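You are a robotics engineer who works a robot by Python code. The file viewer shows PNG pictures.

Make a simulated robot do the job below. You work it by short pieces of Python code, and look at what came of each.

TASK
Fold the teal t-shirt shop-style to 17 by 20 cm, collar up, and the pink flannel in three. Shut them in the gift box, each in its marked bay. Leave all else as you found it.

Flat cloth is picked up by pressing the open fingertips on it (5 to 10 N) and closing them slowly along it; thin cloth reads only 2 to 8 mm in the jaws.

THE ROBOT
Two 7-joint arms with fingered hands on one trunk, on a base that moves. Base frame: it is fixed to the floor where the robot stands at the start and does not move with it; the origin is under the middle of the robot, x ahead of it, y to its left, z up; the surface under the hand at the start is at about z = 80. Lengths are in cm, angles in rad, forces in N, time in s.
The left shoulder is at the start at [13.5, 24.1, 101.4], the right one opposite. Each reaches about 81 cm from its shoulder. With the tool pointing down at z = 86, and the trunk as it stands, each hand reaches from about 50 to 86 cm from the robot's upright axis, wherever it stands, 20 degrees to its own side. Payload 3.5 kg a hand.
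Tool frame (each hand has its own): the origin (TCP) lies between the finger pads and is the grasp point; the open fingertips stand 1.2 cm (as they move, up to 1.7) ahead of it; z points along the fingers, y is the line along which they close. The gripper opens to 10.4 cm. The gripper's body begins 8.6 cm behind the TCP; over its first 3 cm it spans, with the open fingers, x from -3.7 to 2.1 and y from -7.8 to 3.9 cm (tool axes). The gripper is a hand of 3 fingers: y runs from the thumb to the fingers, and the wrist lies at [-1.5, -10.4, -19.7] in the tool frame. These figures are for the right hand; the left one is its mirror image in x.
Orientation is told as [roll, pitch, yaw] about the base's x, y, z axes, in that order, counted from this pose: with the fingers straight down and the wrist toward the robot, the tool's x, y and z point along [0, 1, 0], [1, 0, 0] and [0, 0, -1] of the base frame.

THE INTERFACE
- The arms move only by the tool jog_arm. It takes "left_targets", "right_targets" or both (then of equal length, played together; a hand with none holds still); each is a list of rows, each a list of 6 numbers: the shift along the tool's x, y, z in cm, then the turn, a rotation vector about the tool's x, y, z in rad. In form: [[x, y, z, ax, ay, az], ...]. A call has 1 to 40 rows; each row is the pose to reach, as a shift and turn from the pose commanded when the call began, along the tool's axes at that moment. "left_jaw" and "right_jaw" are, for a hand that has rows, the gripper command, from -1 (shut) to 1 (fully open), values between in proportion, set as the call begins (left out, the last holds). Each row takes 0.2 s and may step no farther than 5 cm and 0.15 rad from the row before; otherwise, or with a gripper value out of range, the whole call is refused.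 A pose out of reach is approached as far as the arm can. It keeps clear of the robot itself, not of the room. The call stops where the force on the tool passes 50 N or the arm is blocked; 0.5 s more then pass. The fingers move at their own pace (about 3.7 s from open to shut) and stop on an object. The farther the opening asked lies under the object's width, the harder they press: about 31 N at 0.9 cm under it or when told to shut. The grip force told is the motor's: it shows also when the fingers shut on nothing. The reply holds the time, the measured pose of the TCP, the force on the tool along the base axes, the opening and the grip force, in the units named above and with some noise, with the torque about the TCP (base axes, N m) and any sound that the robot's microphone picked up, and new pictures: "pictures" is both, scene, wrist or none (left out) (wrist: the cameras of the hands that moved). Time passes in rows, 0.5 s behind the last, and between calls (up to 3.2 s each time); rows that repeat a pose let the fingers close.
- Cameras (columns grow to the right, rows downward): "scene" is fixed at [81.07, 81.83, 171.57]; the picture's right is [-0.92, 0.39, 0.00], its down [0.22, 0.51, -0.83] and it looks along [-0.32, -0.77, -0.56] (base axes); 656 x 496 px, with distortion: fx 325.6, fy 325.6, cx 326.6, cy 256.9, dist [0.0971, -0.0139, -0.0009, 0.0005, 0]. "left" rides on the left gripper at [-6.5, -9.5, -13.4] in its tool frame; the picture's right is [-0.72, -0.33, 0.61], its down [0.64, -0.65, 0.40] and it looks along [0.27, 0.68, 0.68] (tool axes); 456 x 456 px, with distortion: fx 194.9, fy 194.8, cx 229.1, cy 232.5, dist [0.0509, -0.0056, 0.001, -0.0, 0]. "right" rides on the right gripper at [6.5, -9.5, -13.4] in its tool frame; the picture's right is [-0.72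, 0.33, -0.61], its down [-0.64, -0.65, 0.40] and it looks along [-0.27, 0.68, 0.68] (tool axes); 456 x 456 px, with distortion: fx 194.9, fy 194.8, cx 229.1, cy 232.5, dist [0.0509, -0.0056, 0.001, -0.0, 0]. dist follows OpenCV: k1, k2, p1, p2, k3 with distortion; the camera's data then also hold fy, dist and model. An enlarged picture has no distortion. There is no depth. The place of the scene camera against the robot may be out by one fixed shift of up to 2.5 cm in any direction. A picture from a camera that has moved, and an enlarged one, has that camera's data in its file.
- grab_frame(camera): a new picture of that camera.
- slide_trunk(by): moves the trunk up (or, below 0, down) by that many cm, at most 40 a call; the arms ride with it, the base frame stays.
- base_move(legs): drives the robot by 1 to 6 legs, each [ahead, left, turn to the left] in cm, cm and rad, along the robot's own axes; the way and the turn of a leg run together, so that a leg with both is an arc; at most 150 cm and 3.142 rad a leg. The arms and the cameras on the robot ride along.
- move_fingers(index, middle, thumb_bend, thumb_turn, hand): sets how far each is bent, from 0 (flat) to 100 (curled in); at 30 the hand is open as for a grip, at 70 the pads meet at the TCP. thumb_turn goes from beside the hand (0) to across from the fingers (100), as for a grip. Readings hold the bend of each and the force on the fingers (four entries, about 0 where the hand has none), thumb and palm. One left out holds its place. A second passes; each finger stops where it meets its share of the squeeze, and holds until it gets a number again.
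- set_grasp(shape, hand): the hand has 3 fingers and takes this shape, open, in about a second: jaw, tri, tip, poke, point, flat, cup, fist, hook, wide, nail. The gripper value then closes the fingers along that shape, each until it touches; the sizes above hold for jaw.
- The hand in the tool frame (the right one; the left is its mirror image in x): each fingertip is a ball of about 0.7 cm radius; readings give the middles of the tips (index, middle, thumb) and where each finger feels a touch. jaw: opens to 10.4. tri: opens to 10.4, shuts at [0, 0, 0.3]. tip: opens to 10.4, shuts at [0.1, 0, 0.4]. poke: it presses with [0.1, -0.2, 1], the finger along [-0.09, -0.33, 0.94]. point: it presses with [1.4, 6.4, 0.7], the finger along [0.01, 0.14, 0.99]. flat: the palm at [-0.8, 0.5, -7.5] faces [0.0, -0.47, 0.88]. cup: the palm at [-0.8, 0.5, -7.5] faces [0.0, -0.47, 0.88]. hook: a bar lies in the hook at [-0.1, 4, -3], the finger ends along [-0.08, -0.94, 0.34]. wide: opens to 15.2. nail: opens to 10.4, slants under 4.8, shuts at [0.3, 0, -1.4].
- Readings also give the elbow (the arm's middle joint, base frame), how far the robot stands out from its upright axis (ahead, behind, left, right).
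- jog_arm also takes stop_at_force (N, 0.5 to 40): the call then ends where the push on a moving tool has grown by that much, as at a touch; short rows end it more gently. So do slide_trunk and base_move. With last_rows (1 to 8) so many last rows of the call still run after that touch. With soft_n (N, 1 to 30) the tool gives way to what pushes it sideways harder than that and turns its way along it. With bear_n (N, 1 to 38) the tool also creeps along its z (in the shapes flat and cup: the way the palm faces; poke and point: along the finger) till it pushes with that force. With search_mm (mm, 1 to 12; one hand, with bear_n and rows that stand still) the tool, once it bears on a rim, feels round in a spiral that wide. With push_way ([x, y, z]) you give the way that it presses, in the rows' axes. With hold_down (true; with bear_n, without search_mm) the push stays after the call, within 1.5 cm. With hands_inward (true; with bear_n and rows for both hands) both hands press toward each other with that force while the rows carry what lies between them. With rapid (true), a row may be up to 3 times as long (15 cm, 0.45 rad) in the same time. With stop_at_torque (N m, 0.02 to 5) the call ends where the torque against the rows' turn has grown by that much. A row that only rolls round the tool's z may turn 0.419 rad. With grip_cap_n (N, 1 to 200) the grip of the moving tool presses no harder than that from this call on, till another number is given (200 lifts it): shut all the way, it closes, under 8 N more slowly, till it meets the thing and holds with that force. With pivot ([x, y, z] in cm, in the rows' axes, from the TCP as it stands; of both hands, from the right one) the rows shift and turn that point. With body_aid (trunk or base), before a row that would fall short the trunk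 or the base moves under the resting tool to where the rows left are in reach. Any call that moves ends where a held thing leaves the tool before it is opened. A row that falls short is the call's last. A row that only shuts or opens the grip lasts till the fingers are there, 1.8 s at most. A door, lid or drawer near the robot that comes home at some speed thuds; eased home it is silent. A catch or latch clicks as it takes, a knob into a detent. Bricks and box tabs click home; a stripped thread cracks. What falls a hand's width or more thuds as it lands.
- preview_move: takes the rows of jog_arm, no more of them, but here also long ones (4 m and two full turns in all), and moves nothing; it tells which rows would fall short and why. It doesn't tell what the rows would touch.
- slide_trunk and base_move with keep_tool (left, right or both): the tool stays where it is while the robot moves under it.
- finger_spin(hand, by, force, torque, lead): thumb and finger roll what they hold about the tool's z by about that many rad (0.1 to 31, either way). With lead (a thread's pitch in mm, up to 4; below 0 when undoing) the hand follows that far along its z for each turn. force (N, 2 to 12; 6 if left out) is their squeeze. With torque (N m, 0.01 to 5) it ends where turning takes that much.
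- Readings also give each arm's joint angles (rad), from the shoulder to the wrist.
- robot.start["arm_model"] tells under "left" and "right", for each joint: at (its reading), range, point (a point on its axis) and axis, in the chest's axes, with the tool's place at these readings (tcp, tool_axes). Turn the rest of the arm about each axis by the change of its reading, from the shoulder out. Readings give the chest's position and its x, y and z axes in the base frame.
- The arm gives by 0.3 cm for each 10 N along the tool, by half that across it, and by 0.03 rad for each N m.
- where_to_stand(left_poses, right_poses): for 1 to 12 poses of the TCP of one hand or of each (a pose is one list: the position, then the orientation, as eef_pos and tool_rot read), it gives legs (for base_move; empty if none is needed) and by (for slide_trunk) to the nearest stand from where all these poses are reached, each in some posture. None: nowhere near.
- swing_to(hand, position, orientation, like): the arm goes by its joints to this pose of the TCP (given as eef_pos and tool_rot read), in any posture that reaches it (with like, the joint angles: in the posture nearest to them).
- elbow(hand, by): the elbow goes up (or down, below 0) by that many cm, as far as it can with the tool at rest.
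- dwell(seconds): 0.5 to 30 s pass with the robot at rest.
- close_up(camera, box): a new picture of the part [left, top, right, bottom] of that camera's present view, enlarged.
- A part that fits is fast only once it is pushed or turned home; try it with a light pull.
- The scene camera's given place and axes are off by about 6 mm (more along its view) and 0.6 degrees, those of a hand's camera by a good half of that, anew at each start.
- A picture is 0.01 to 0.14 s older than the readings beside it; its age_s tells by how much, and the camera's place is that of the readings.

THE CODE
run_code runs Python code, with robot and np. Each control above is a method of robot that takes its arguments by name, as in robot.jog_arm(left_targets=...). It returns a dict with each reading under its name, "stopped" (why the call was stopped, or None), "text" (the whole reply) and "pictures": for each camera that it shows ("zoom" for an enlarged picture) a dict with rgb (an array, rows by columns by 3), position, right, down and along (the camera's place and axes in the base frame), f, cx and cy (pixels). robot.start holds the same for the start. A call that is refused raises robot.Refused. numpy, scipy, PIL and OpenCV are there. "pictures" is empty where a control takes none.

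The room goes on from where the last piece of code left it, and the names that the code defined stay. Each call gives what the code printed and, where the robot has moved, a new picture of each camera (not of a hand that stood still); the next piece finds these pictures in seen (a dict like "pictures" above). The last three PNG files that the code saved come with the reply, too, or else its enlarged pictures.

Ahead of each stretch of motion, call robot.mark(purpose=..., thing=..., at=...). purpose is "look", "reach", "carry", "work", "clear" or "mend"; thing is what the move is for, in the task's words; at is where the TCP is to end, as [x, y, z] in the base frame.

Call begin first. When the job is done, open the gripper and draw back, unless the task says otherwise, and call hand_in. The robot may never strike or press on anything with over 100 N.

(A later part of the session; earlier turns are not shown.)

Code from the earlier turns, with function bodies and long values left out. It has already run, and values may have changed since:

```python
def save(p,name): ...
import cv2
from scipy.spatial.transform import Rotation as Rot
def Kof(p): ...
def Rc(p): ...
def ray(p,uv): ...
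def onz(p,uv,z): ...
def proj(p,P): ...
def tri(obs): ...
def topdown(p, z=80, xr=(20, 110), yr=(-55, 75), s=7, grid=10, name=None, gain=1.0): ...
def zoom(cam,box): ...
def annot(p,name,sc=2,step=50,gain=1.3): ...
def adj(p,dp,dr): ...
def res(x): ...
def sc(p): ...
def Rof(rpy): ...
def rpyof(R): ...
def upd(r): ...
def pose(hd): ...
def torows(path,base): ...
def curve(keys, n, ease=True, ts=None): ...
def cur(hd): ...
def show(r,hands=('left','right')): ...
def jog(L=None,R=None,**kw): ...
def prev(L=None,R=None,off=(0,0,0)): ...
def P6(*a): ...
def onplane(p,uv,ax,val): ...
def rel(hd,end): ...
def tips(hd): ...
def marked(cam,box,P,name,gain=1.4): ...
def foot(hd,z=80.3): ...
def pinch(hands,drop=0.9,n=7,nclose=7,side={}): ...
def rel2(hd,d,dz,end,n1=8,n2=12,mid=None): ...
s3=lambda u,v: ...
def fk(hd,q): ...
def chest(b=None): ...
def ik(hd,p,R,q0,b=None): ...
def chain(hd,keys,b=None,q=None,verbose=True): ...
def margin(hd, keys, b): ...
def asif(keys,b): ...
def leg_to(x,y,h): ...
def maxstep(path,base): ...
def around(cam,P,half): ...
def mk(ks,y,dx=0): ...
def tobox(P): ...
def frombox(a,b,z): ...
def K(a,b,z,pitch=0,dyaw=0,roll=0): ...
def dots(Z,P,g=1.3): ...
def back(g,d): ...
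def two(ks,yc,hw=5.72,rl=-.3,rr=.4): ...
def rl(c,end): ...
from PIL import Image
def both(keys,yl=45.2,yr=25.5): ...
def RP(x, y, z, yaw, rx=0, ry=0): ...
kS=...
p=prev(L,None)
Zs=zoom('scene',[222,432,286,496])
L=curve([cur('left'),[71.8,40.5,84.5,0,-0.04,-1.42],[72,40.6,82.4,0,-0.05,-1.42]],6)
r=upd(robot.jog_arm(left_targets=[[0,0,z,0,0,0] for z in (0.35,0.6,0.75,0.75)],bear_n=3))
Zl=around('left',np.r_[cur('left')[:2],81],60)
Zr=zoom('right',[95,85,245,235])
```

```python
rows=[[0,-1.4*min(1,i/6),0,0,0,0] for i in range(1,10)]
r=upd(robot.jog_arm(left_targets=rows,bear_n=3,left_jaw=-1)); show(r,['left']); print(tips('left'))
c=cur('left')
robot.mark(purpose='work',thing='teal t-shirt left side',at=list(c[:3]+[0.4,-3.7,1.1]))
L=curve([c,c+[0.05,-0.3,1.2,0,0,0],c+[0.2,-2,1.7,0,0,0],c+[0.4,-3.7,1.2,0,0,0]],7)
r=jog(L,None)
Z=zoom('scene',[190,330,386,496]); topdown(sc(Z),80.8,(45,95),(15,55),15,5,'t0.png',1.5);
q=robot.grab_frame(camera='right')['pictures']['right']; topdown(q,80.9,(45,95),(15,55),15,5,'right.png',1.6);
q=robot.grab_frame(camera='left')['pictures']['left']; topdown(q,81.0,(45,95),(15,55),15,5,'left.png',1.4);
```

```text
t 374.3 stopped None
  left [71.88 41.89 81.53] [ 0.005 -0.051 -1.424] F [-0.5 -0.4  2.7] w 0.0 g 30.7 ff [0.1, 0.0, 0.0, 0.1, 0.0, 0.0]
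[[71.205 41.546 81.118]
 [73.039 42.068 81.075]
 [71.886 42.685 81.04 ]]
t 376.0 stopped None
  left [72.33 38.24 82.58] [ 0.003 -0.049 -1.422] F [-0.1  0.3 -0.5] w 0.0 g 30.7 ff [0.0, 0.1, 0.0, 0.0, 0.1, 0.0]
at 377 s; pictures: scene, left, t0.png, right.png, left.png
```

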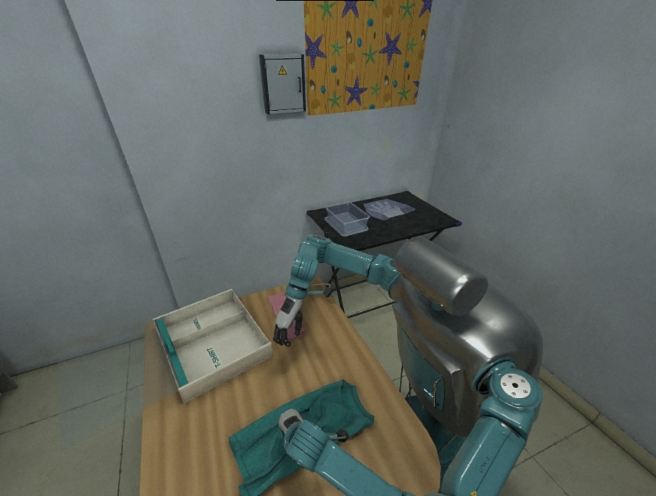

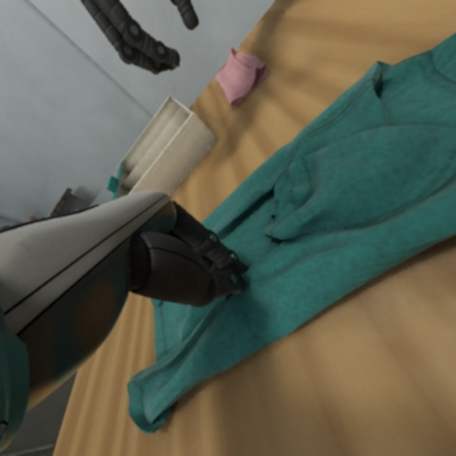

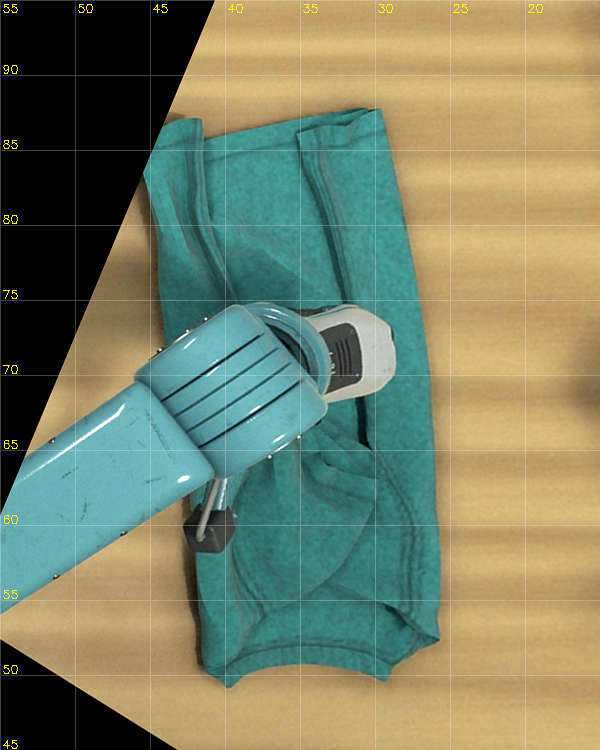

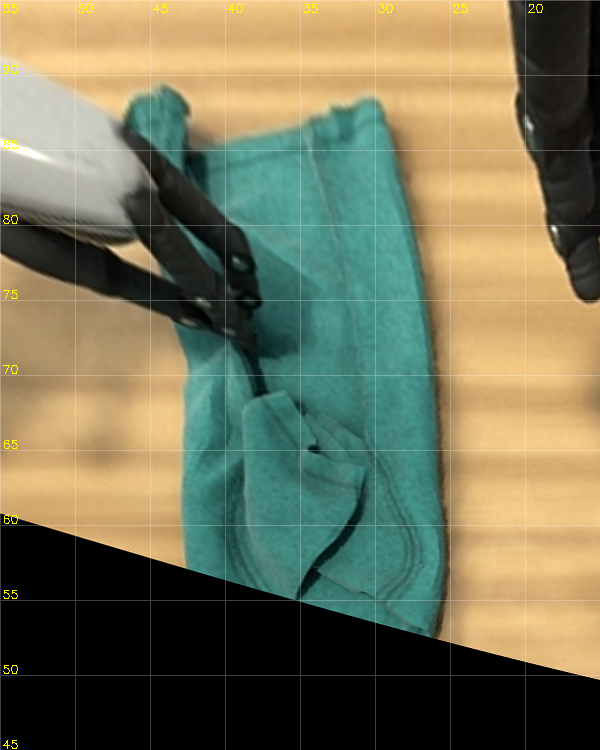

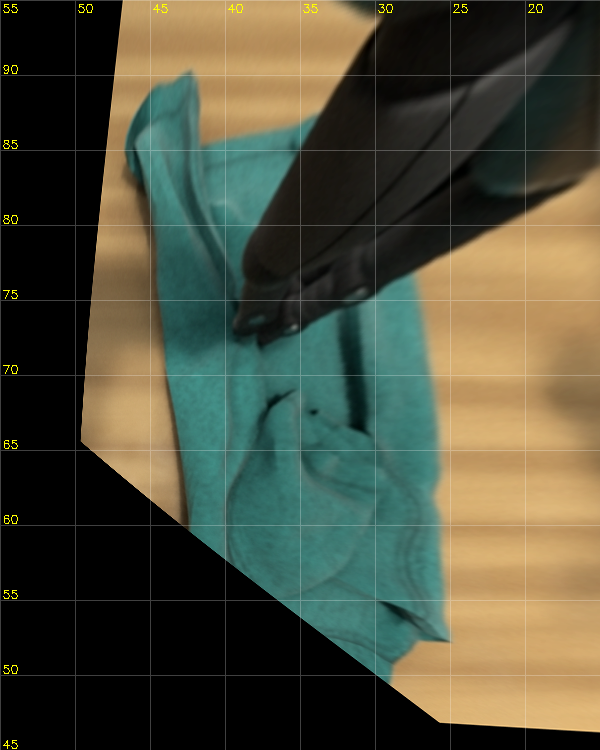

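```python
robot.mark(purpose='clear',thing='teal t-shirt left side',at=[83.3,38.3,82.3])
c=cur('left')
g=[83.5,38.3,82.3,0,0,-0.7]
L=curve([c,c+[0.05,-0.4,0,0,0,0],c+[0.3,-2.6,0.05,0,-0.03,0],c+[1.2,-3.2,2.5,0,-0.03,0.05],[79,36.8,87,0,-0.03,-1.05],[83.2,38.1,85,0,0,-0.74],g],19,ts=[0,2.5,6,8,12,16,19],ease=False)
p=prev(L+curve([g,[89.5,38.3,81.3,0,0,-0.7]],4),None)
if 'every row' in p['text']:
    r=jog(L,None,left_jaw=-0.68)
    print(tips('left'))
    Zl=around('left',np.r_[cur('left')[:2],81],90)
    im=np.clip(Zl['rgb']*1.5,0,255).astype(np.uint8)
    for a_,b_ in proj(Zl,foot('left',80.4)): cv2.circle(im,(int(a_),int(b_)),3,(255,0,0),-1)
    Image.fromarray(im).save('z1.png')
    Zr=zoom('right',[0,60,260,320]); Image.fromarray(np.clip(Zr['rgb']*1.8,0,255).astype(np.uint8)).save('z2.png')
```

```text
every row is in reach
left fingertips at the last pose, as now bent (base frame): [[89.1, 37.7, 80.9], [90.2, 39.2, 81.0], [89.0, 38.8, 81.0]]
t 381.9 stopped None
  left [83.44 38.35 82.25] [-0.003 -0.002 -0.703] F [ 0.1  0.2 -0.2] w 1.93 g 0.1 ff [0.0, 0.0, 0.0, 0.0, 0.1, 0.0]
[[84.2   36.879 81.795]
 [85.274 38.223 81.84 ]
 [82.114 39.46  81.887]]
at 382 s; pictures: scene, left, z1.png, z2.png
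```

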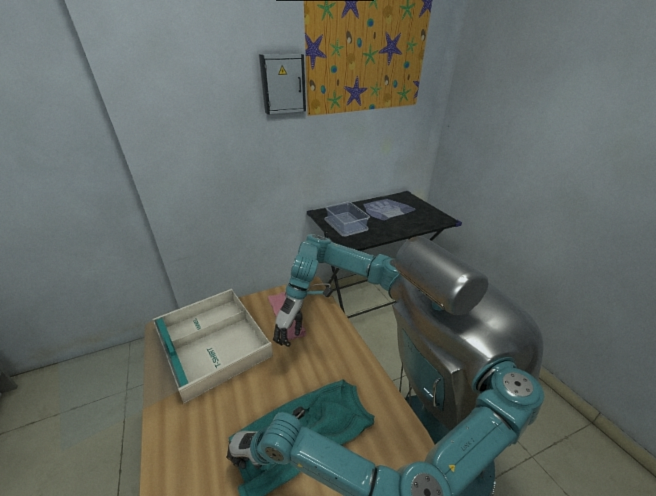

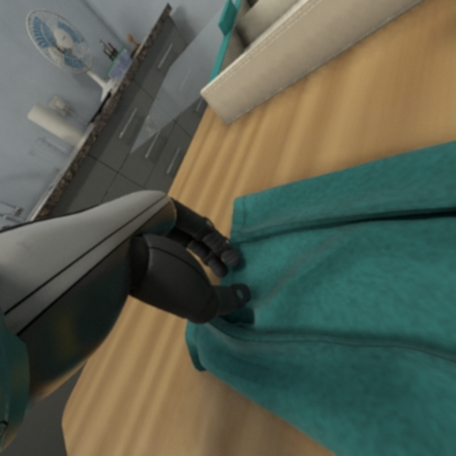

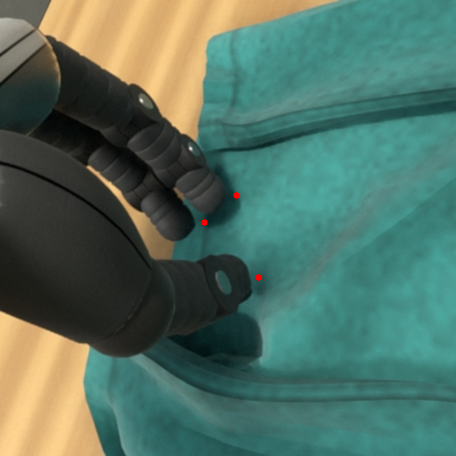

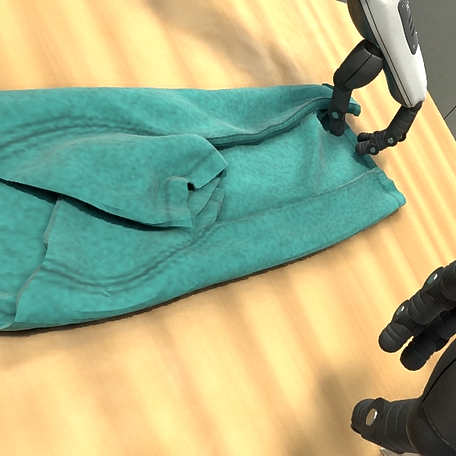

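```python
robot.mark(purpose='work',thing='teal t-shirt hem ruck',at=[89,37.6,81.4])
r=upd(robot.jog_arm(left_targets=[[0,0,z,0,0,0] for z in (0.4,0.7,0.8,0.8)],bear_n=4)); show(r,['left'])
c=cur('left')
P=curve([c,c+[2.5,-0.7,0,0,0,-0.1],c+[5.6,-0.7,0,0,0,-0.12]],12)
r=jog(P,None,bear_n=4)
Z=zoom('scene',[190,330,386,496]); topdown(sc(Z),80.8,(48,98),(15,55),15,5,'t0.png',1.5);
q=robot.grab_frame(camera='right')['pictures']['right']; topdown(q,80.9,(48,98),(15,55),15,5,'right.png',1.6);
Zl=zoom('left',[156,130,456,430]); Image.fromarray(np.clip(Zl['rgb']*1.5,0,255).astype(np.uint8)).save('z1.png')
```

```text
t 383.2 stopped None
  left [83.47 38.24 81.14] [-0.003 -0.005 -0.703] F [ 0.8 -0.3  5.2] w 1.47 g 2.7 ff [0.1, 0.0, 0.0, 0.0, 0.1, 0.0]
t 386.0 stopped None
  left [88.7  37.64 81.31] [-0.003  0.    -0.819] F [-1.7 -0.3  4.7] w 1.23 g 0.8 ff [0.0, 0.0, 0.0, 0.0, 0.0, 0.0]
at 386 s; pictures: scene, left, t0.png, right.png, z1.png
```

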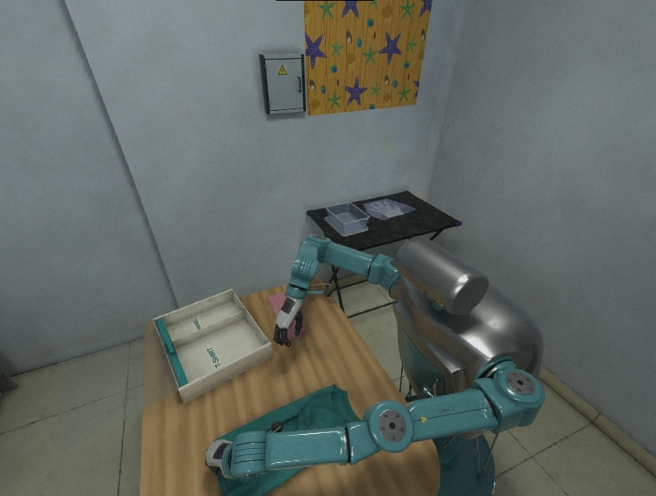

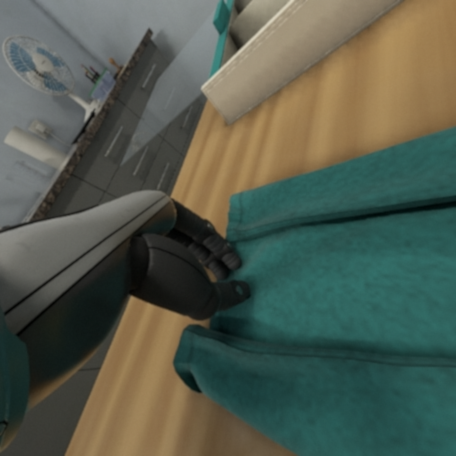

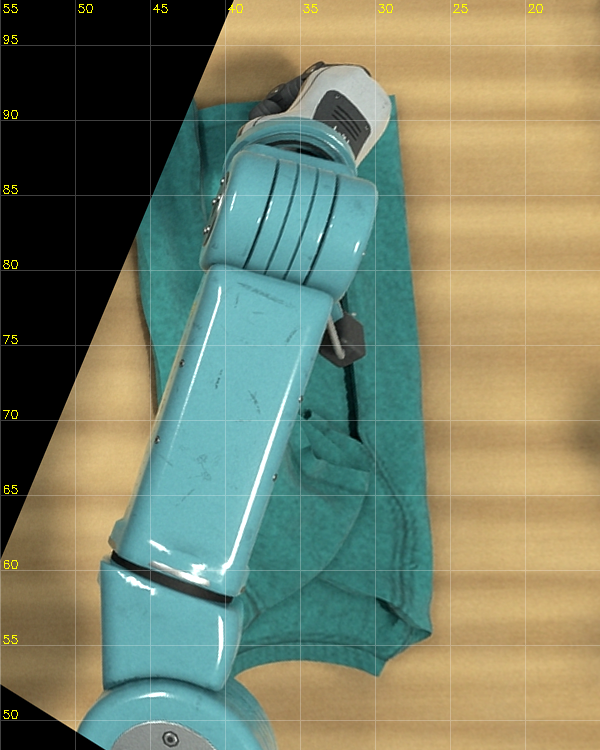

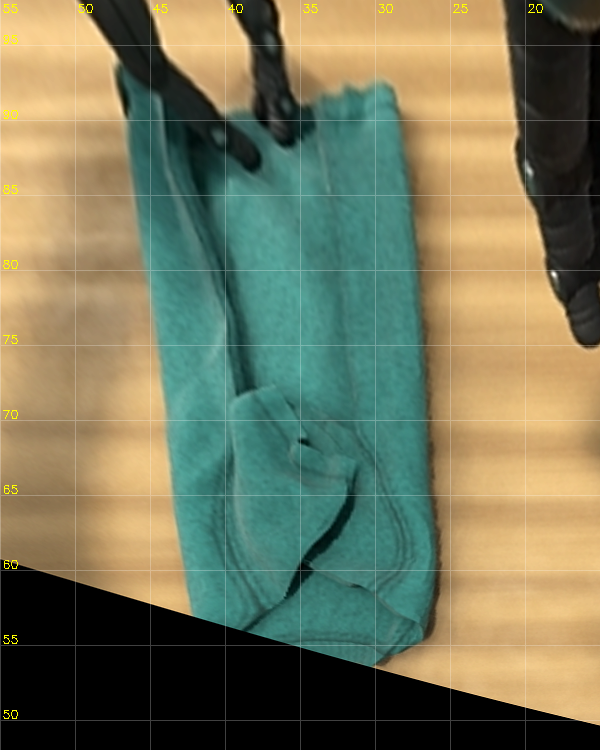

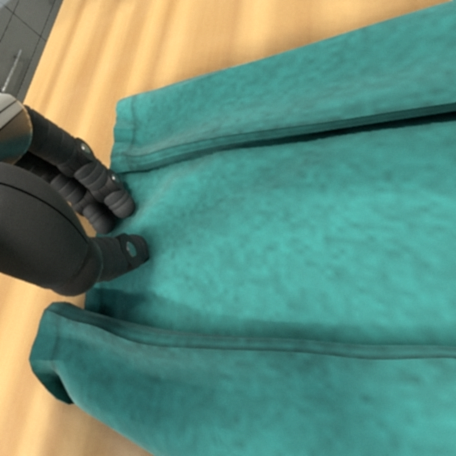

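```python
robot.mark(purpose='reach',thing='teal t-shirt left flap',at=[86,42,85.5])
c=cur('left')
L=curve([c,c+[0,0,2.2,0,0,0],[87.6,39.5,85.6,0,-0.02,-0.98],[86,42,85.5,0,-0.05,-1.15]],8,ts=[0,2.5,5,8],ease=False)
p=prev(L+curve([[86,42,85.5,0,-0.05,-1.15],[86,42,81.5,0,-0.05,-1.15],[86.3,38,82.5,0,-0.05,-1.15]],5),None)
r=jog(L[:2],None)
r=jog(L[2:],None,left_jaw=-0.45)
Z=zoom('scene',[190,330,386,496]); topdown(sc(Z),80.8,(48,98),(15,55),15,5,'t0.png',1.5);
Zr=zoom('right',[100,70,260,230]); Image.fromarray(np.clip(Zr['rgb']*1.8,0,255).astype(np.uint8)).save('z2.png')
q=robot.grab_frame(camera='left')['pictures']['left']; topdown(q,81.0,(65,95),(22,52),22,1,'left.png',1.4);
```

```text
every row is in reach
left fingertips at the last pose, as now bent (base frame): [[86.4, 36.6, 81.9], [88.0, 37.3, 82.0], [85.8, 39.2, 81.9]]
t 386.9 stopped stopped in row 2 (left hand): the held thing left the tool; the commanded pose is now the measured one
  left [88.77 37.59 82.74] [-0.002  0.002 -0.817] F [ 0.5  0.1 -0.7] w 1.65 g 0.1 ff [0.0, 0.1, 0.0, 0.0, 0.0, 0.0]
t 388.6 stopped None
  left [85.97 42.02 85.53] [ 0.003 -0.054 -1.152] F [ 0.4 -0.2 -0.2] w 2.83 g 0.1 ff [0.0, 0.0, 0.0, 0.0, 0.1, 0.0]
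at 389 s; pictures: scene, left, t0.png, z2.png, left.png
```

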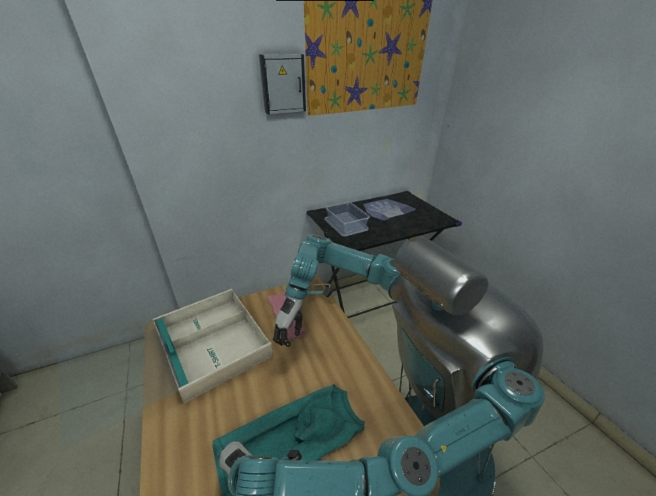

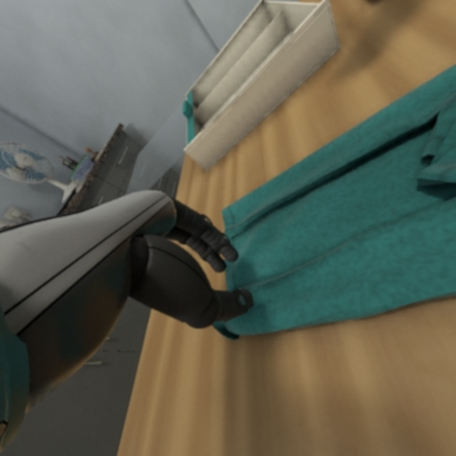

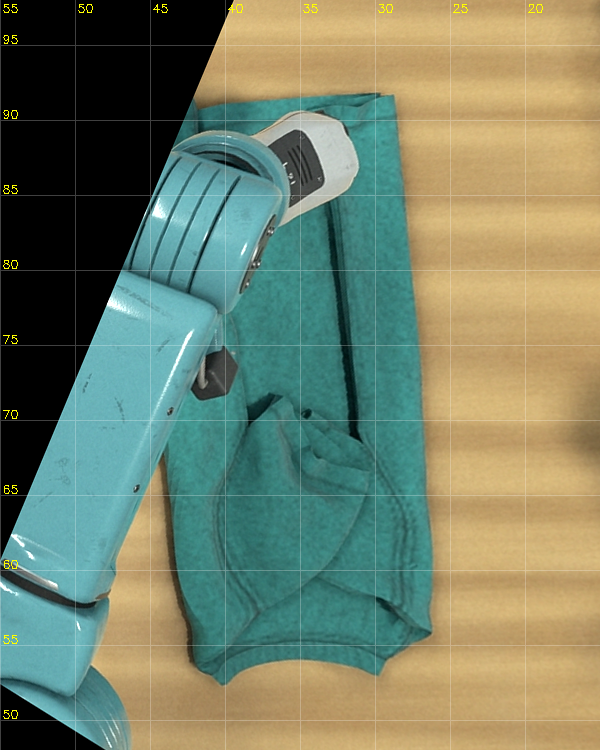

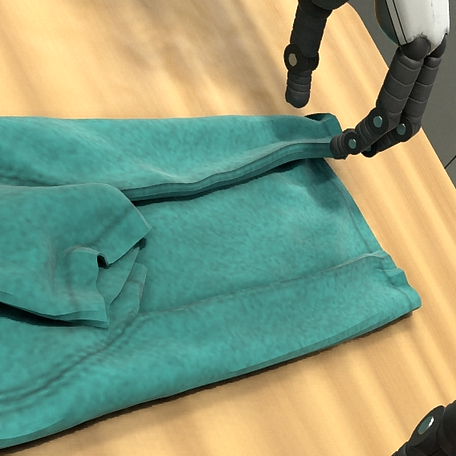

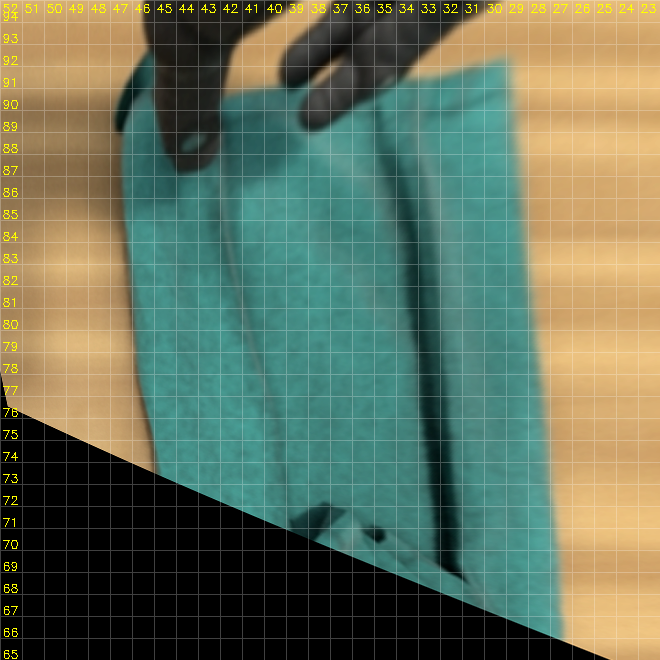

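```python
L=curve([cur('left'),[85.9,42.35,82.4,0,-0.05,-1.17]],4)
r=jog(L,None)
r=upd(robot.jog_arm(left_targets=[[0,0,z,0,0,0] for z in (0.35,0.6,0.75,0.75)],bear_n=3)); show(r,['left']); print(tips('left'))
Zr=zoom('right',[100,70,260,230]); Image.fromarray(np.clip(Zr['rgb']*1.8,0,255).astype(np.uint8)).save('z2.png')
t=tips('left')
if min(t[0,2],t[1,2])>81.12:
    rows=[[0,-1.4*min(1,i/6),0,0,0,0] for i in range(1,10)]
    r=upd(robot.jog_arm(left_targets=rows,bear_n=3,left_jaw=-1)); show(r,['left']); print(tips('left'))
    c=cur('left')
    robot.mark(purpose='work',thing='teal t-shirt left side',at=list(c[:3]+[0.1,-3.2,1.1]))
    L=curve([c,c+[0.0,-0.3,1.1,0,0,0],c+[0.05,-1.8,1.5,0,0,0],c+[0.1,-3.2,1.1,0,0,0]],7)
    r=jog(L,None)
    q=robot.grab_frame(camera='left')['pictures']['left']; topdown(q,81.0,(65,95),(22,52),22,1,'left.png',1.4);
    Zr=zoom('right',[100,70,260,230]); Image.fromarray(np.clip(Zr['rgb']*1.8,0,255).astype(np.uint8)).save('z1.png')
```

```text
t 389.7 stopped None
  left [85.88 42.31 82.38] [-0.002 -0.049 -1.164] F [0.3 0.1 0. ] w 2.83 g 0.1 ff [0.0, 0.0, 0.0, 0.0, 0.0, 0.1]
t 390.8 stopped None
  left [85.88 42.3  81.54] [ 0.    -0.049 -1.164] F [0.2 0.5 4.8] w 2.9 g 0.1 ff [0.0, 0.1, 0.1, 0.0, 0.1, 0.2]
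[[86.117 40.132 81.292]
 [87.75  40.765 81.195]
 [85.015 44.283 81.144]]
t 393.2 stopped None
  left [85.35 43.53 81.59] [ 0.    -0.051 -1.166] F [ 0.4 -0.8  2.8] w 0.0 g 30.6 ff [0.1, 0.0, 0.1, 0.1, 0.0, 0.1]
[[84.772 42.974 81.144]
 [86.545 43.889 81.177]
 [85.018 44.33  81.105]]
t 395.1 stopped None
  left [85.43 40.36 82.51] [-0.002 -0.047 -1.164] F [ 0.2  0.  -0.1] w 0.0 g 31.2 ff [0.0, 0.0, 0.0, 0.1, 0.2, 0.0]
at 395 s; pictures: scene, left, z2.png, left.png, z1.png
```

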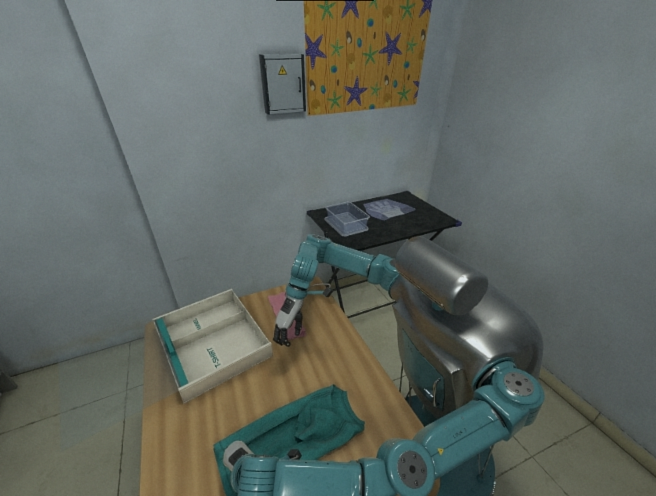

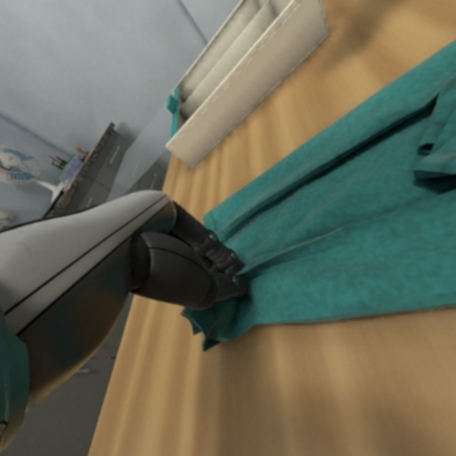

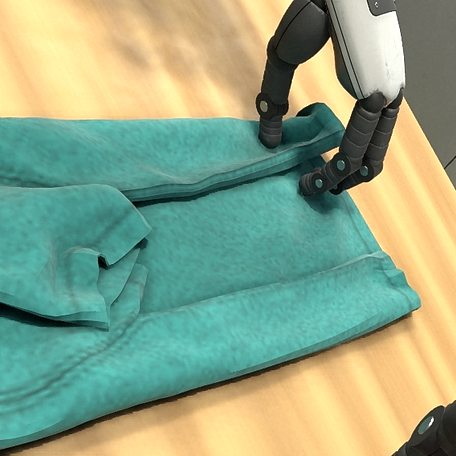

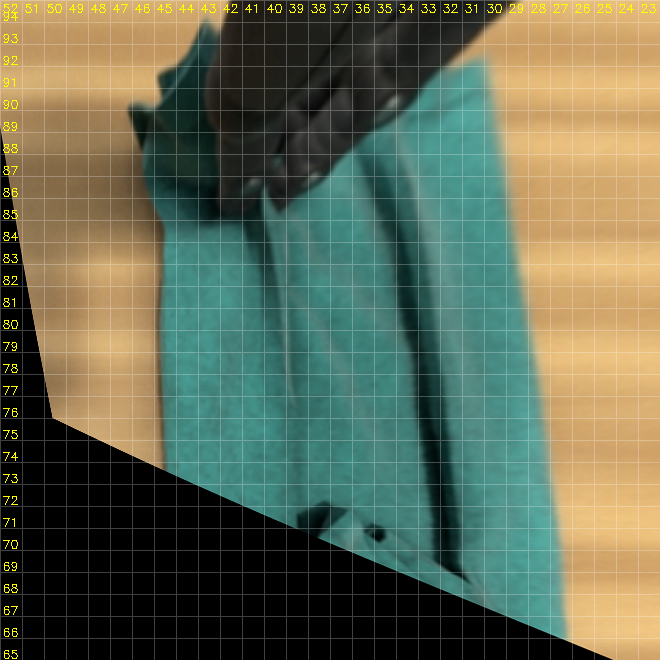

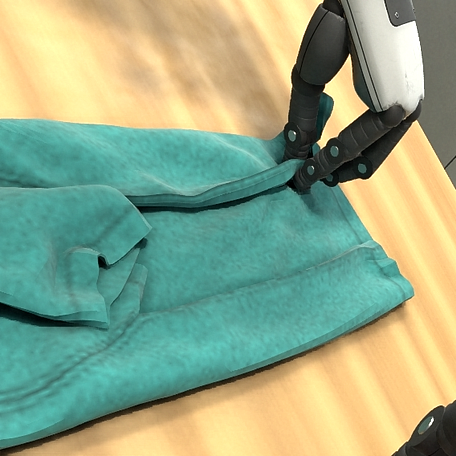

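```python
robot.mark(purpose='clear',thing='teal t-shirt left side',at=[60,44,92])
c=cur('left')
L=curve([c,c+[0.05,-0.2,0,0,0,0],c+[1.6,-2.6,0.1,0,-0.05,0.08],c+[1.5,-3.3,3,0,-0.08,0.15],[78,39,91,0,-0.05,-0.75],[62,44,92,0,0.15,-0.35]],22,ts=[0,2.5,6,8.5,14,22],ease=False)
p=prev(L,None)
if 'every row' in p['text']:
    r=jog(L,None,left_jaw=-0.42)
    Z=zoom('scene',[190,330,386,496]); topdown(sc(Z),80.8,(48,98),(15,55),15,5,'t0.png',1.5);
    Zr=zoom('right',[0,60,260,320]); Image.fromarray(np.clip(Zr['rgb']*1.8,0,255).astype(np.uint8)).save('z2.png')
    q=robot.grab_frame(camera='left')['pictures']['left']; topdown(q,81.0,(48,98),(15,55),15,5,'left.png',1.4);
```

```text
every row is in reach
left fingertips at the last pose, as now bent (base frame): [[62.0, 43.4, 91.5], [62.5, 45.3, 91.6], [61.1, 44.5, 91.7]]
t 400.8 stopped None
  left [62.05 44.16 91.97] [ 0.     0.147 -0.351] F [ 0.2 -0.1 -0.6] w 2.94 g 0.1 ff [0.0, 0.0, 0.0, 0.0, 0.0, 0.1]
at 401 s; pictures: scene, left, t0.png, z2.png, left.png
```

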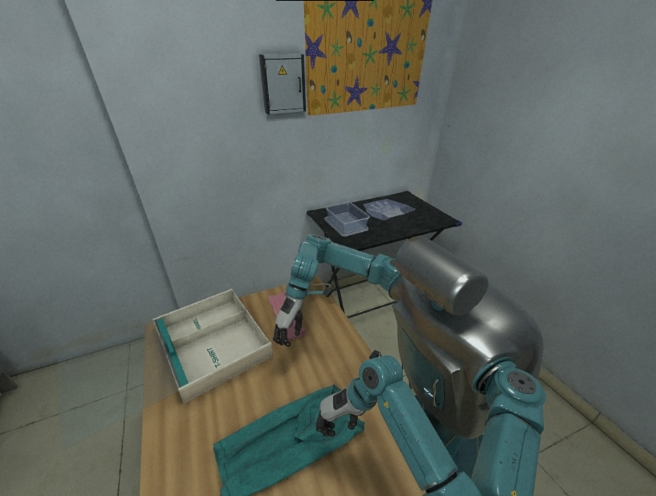

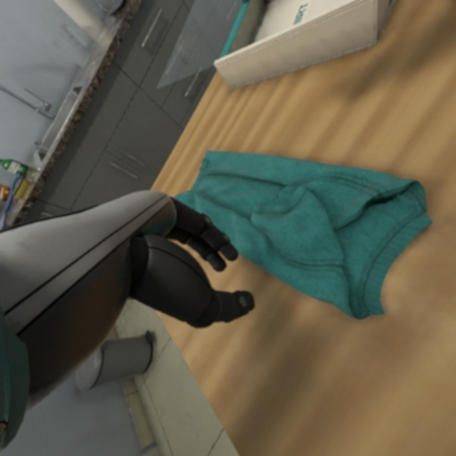

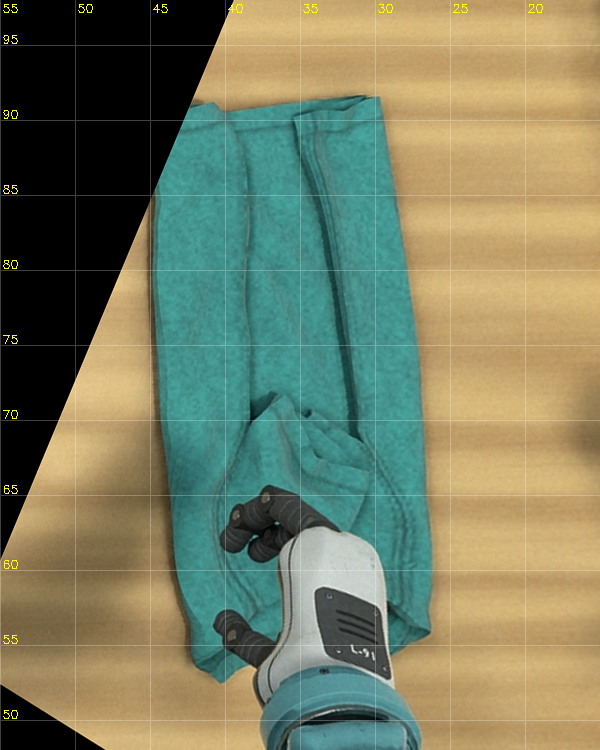

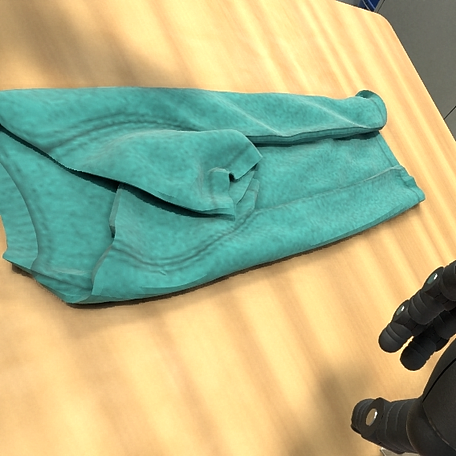

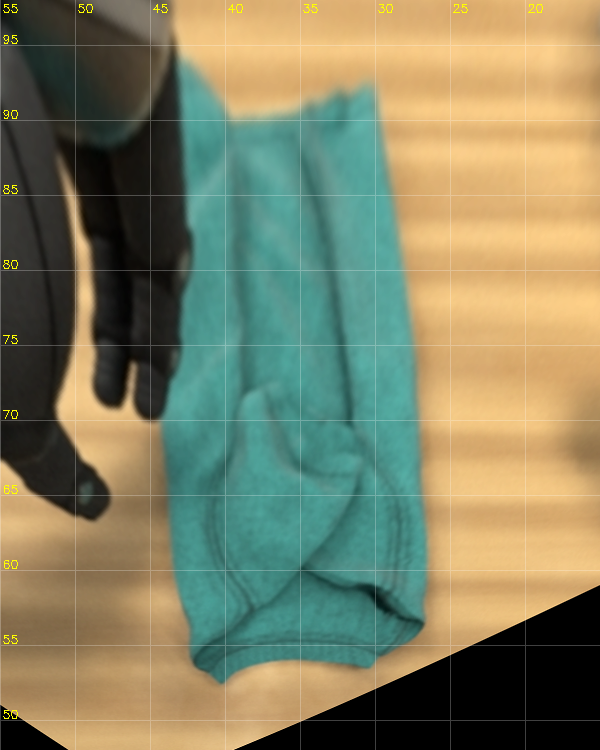

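```python
b0=(8.3,32.84,-0.002); b1=(15.3,32.84,-0.002)
def prev2(kl,kr,b,n=20):
    L=curve([cur('left')]+[list(np.r_[p_,Rot.from_matrix(Q@Rof([0,0,0]).T).as_euler('xyz')]) for p_,Q in asif(kl,b)],n)
    R=curve([cur('right')]+[list(np.r_[p_,Rot.from_matrix(Q@Rof([0,0,0]).T).as_euler('xyz')]) for p_,Q in asif(kr,b)],n)
    r=robot.preview_move(left_targets=torows(L,pose('left')),right_targets=torows(R,pose('right')))
    print('   ',[l for l in r['text'].split('\n') if 'fingertips' not in l]); return r
for yw in (0.25,0.32,0.4):
    print('yaw',yw); prev2([[54.2,41,81.4,0,-0.05,-yw+0.06]],[[55.6,28,81.4,0,-0.05,yw+0.06]],b0)
for ro in (0.15,0.22,0.3):
    print('roll',ro); prev2([RP(88.5,43,85,0.06,-ro,0.4)],[RP(88.5,30,85,0.06,ro,0.4)],b1)
```

```text
yaw 0.25
    ['every row is in reach']
yaw 0.32
    ['every row is in reach']
yaw 0.4
    ['every row is in reach']
roll 0.15
    ['left hand would fall short: row 20 (row 20: the arm is stretched; short by 0.6 cm and 0.017 rad; the last pose is in reach with the trunk moved by -5.0 cm; with body_aid the robot looks for a place from which the rows are in reach)', 'right hand would fall short: row 18, 19, 20 (row 18: the arm is stretched; short by 0.4 cm and 0.0 rad; the last pose is in reach with the trunk moved by -10.0 cm; with body_aid the robot looks for a place from which the rows are in reach)']
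roll 0.22
    ['right hand would fall short: row 19, 20 (row 19: the arm is stretched; short by 0.9 cm and 0.017 rad; the last pose is in reach with the trunk moved by -5.0 cm; with body_aid the robot looks for a place from which the rows are in reach)']
roll 0.3
    ['right hand would fall short: row 20 (row 20: the arm is stretched; short by 1.0 cm and 0.017 rad; the last pose is in reach with the trunk moved by -5.0 cm; with body_aid the robot looks for a place from which the rows are in reach)']
at 401 s; pictures: scene
```

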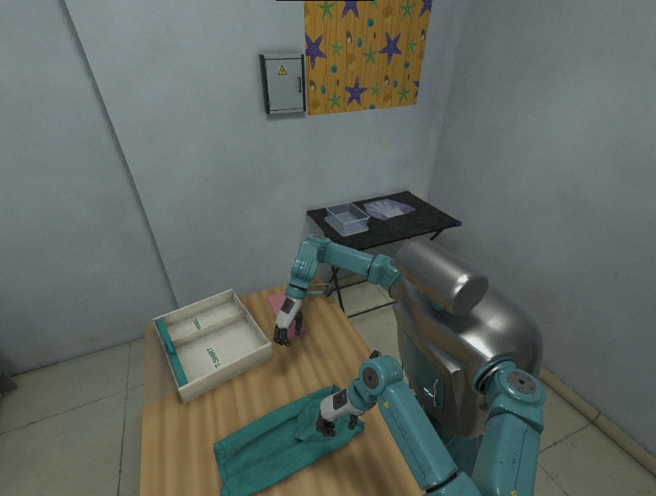

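```python
robot.mark(purpose='reach',thing='teal t-shirt shoulders',at=[54.2,41,82.3])
r=upd(robot.base_move(legs=[leg_to(8.4,35.3,0.0)])); print(r['robot x, y, heading'],r['stopped'],cur('left'),cur('right'))
gl=[54.2,41.0,84.3,0,-0.03,-0.31]; gr=[55.6,28.0,84.3,0,-0.03,0.42]
L=curve([cur('left'),[55,42.5,88,0,0.03,-0.33],gl],11)
R=curve([cur('right'),[56.8,25.5,88.5,0,0.02,0.44],gr],11)
p=prev(L,R)
if 'every row' in p['text']:
    r=jog(L,R,left_jaw=-0.48,right_jaw=-0.48)
    for h in ('left','right'):
        Z=around(h,np.r_[cur(h)[:2],80.6],80)
        im=np.clip(Z['rgb']*1.6,0,255).astype(np.uint8)
        for a_,b_ in proj(Z,foot(h,80.6)): cv2.circle(im,(int(a_),int(b_)),3,(255,0,0),-1)
        Image.fromarray(im).save(h+'.png'); print(tips(h))
    Z=zoom('scene',[290,360,390,460]); Image.fromarray(np.clip(Z['rgb']*1.6,0,255).astype(np.uint8)).save('z0.png')
```

```text
[8.2, 35.3, -0.006] None [58.26  46.61  91.95   0.     0.148 -0.351] [61.18  17.49  93.9    0.005  0.094  0.498]
every row is in reach
left fingertips at the last pose, as now bent (base frame): [[56.1, 39.8, 84.0], [56.6, 41.4, 84.0], [52.0, 41.7, 83.9]]
right fingertips at the last pose, as now bent (base frame): [[57.3, 29.4, 84.0], [58.1, 27.9, 84.0], [53.6, 27.1, 83.9]]
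t 405.0 stopped None
  left [54.15 41.03 84.3 ] [ 0.002 -0.026 -0.316] F [-0.1 -0.3 -0.1] w 2.59 g 0.1 ff [0.0, 0.0, 0.0, 0.0, 0.0, 0.0]
  right [55.55 28.05 84.28] [-0.004 -0.026  0.421] F [ 0.3 -0.2  0. ] w 2.66 g 0.0 ff [0.0, 0.1, 0.0, 0.0, 0.0, 0.0]
[[55.903 39.826 83.922]
 [56.332 41.527 83.972]
 [52.154 41.652 83.905]]
[[57.169 29.398 83.96 ]
 [57.913 28.011 83.9  ]
 [53.573 27.229 83.884]]
at 405 s; pictures: scene, right, left, left.png, right.png, z0.png
```

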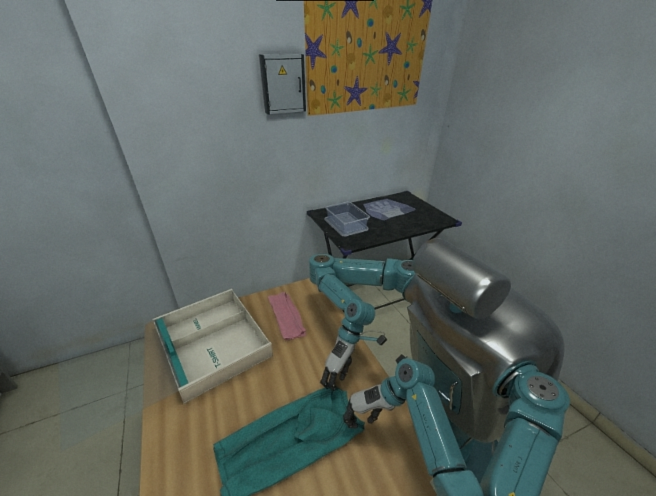

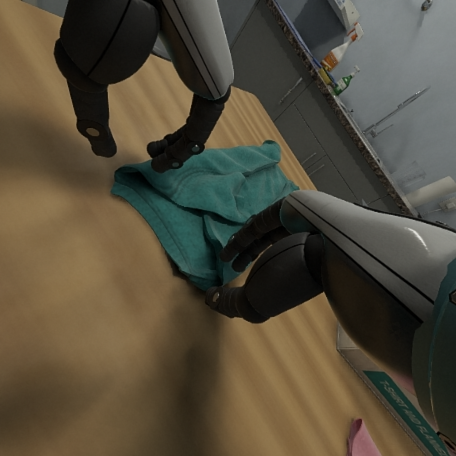

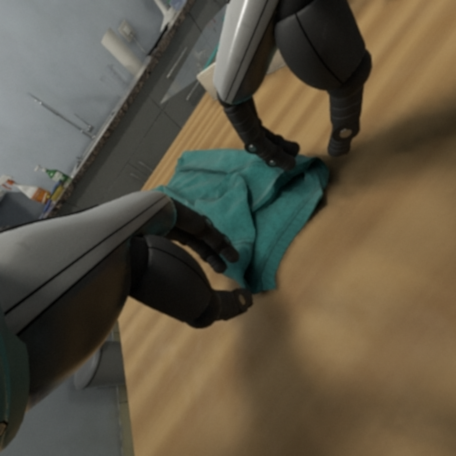

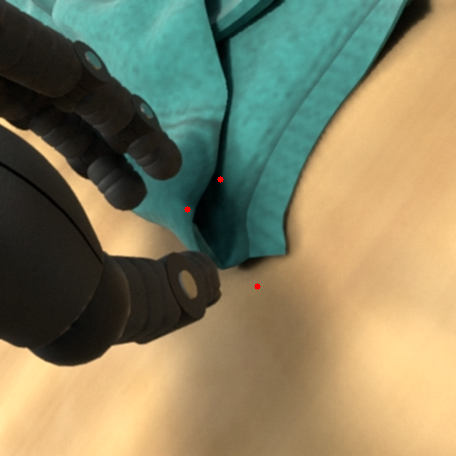

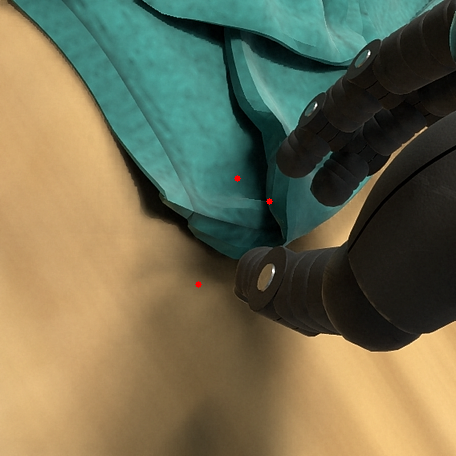

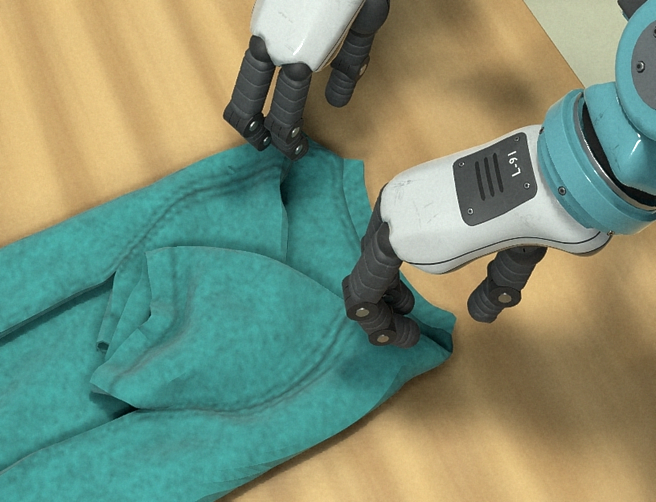

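```python
L=curve([cur('left'),[54.55,40.95,82.4,0,-0.05,-0.31]],3,ease=False);R=curve([cur('right'),[56.15,27.9,82.4,0,-0.05,0.42]],3,ease=False)
r=jog(L,R)
rows=[[0,0,z,0,0,0] for z in (0.5,0.85,1.0,1.0,1.0)]
r=upd(robot.jog_arm(left_targets=rows,right_targets=rows,bear_n=7)); show(r); print(tips('left'),tips('right'))
for h in ('left','right'):
    Z=around(h,np.r_[cur(h)[:2],81],65); Image.fromarray(np.clip(Z['rgb']*1.6,0,255).astype(np.uint8)).save(h+'.png')
```

```text
t 406.0 stopped None
  left [54.55 40.95 82.39] [ 0.    -0.052 -0.307] F [-0.1  0.  -0.4] w 2.59 g 0.1 ff [0.1, 0.1, 0.1, 0.0, 0.0, 0.1]
  right [56.13 27.89 82.44] [ 0.    -0.051  0.421] F [0.4 0.1 0. ] w 2.66 g 0.1 ff [0.1, 0.0, 0.0, 0.0, 0.0, 0.0]
t 407.6 stopped None
  left [54.63 40.88 81.32] [ 0.    -0.058 -0.307] F [-0.6 -0.3  8.3] w 2.62 g 0.1 ff [0.1, 0.0, 0.0, 0.1, 4.1, 0.1]
  right [56.23 27.91 81.41] [-0.002 -0.058  0.419] F [-0.6 -0.6  8.5] w 2.76 g 0.1 ff [0.0, 0.0, 0.0, 0.0, 2.8, 0.0]
[[56.404 39.688 81.008]
 [56.872 41.334 81.206]
 [52.641 41.479 80.859]] [[57.86  29.259 81.157]
 [58.523 27.737 81.219]
 [54.263 27.099 80.946]]
at 408 s; pictures: scene, right, left, left.png, right.png
```

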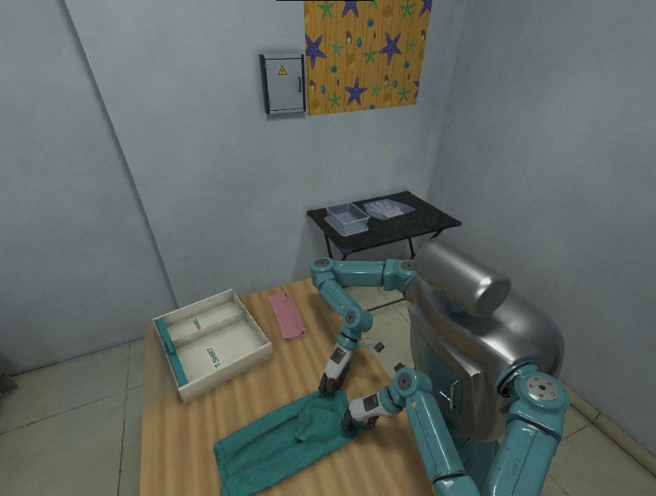

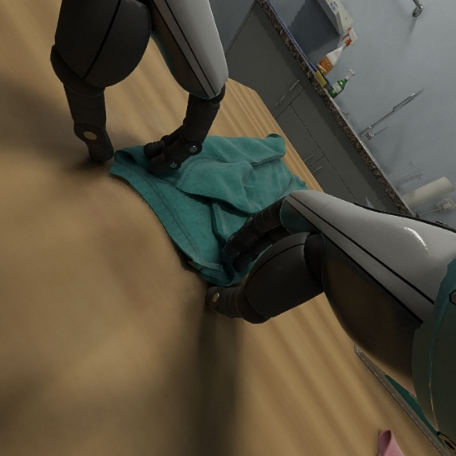

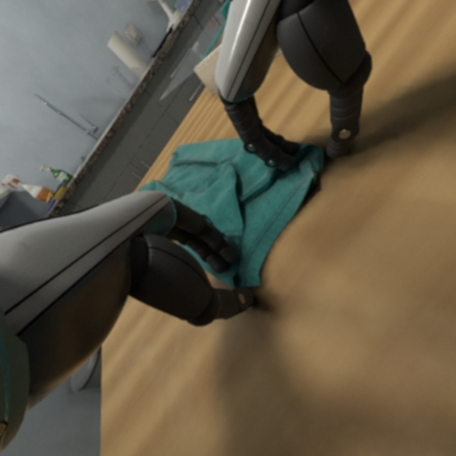

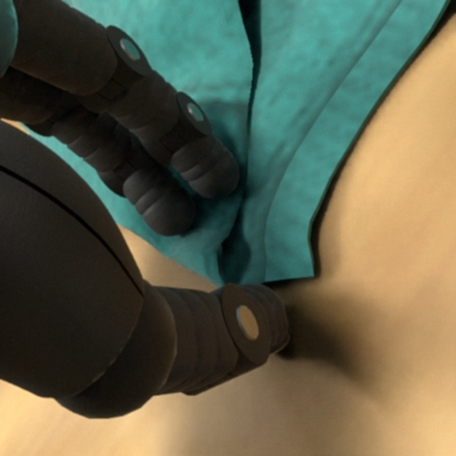

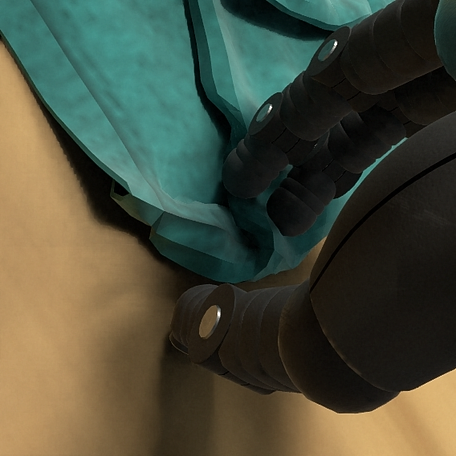

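```python
rows=[[0,1.0*min(1,i/6),0,0,0,0] for i in range(1,10)]
r=upd(robot.jog_arm(left_targets=rows,right_targets=rows,bear_n=6,left_jaw=-1,right_jaw=-1)); show(r); print(tips('left'),tips('right'))
for h in ('left','right'):
    Z=around(h,np.r_[cur(h)[:2],81],75); Image.fromarray(np.clip(Z['rgb']*1.6,0,255).astype(np.uint8)).save(h+'.png')
Z=zoom('scene',[190,330,386,496]); topdown(sc(Z),80.8,(48,98),(15,55),15,5,'t0.png',1.5);
```

```text
t 409.9 stopped None
  left [55.56 40.5  81.35] [ 0.    -0.056 -0.309] F [-0.8 -0.2  4.4] w 0.0 g 30.9 ff [0.1, 0.1, 0.0, 0.0, 0.0, 0.0]
  right [57.16 28.25 81.51] [ 0.002 -0.056  0.417] F [ 0.1 -1.5  5.3] w 0.0 g 31.0 ff [0.0, 0.0, 0.0, 0.0, 0.0, 0.0]
[[55.103 39.985 81.144]
 [56.072 41.617 81.208]
 [56.152 40.658 81.439]] [[56.782 28.816 81.264]
 [57.867 27.656 81.06 ]
 [56.535 27.908 81.14 ]]
at 410 s; pictures: scene, right, left, left.png, right.png, t0.png
```

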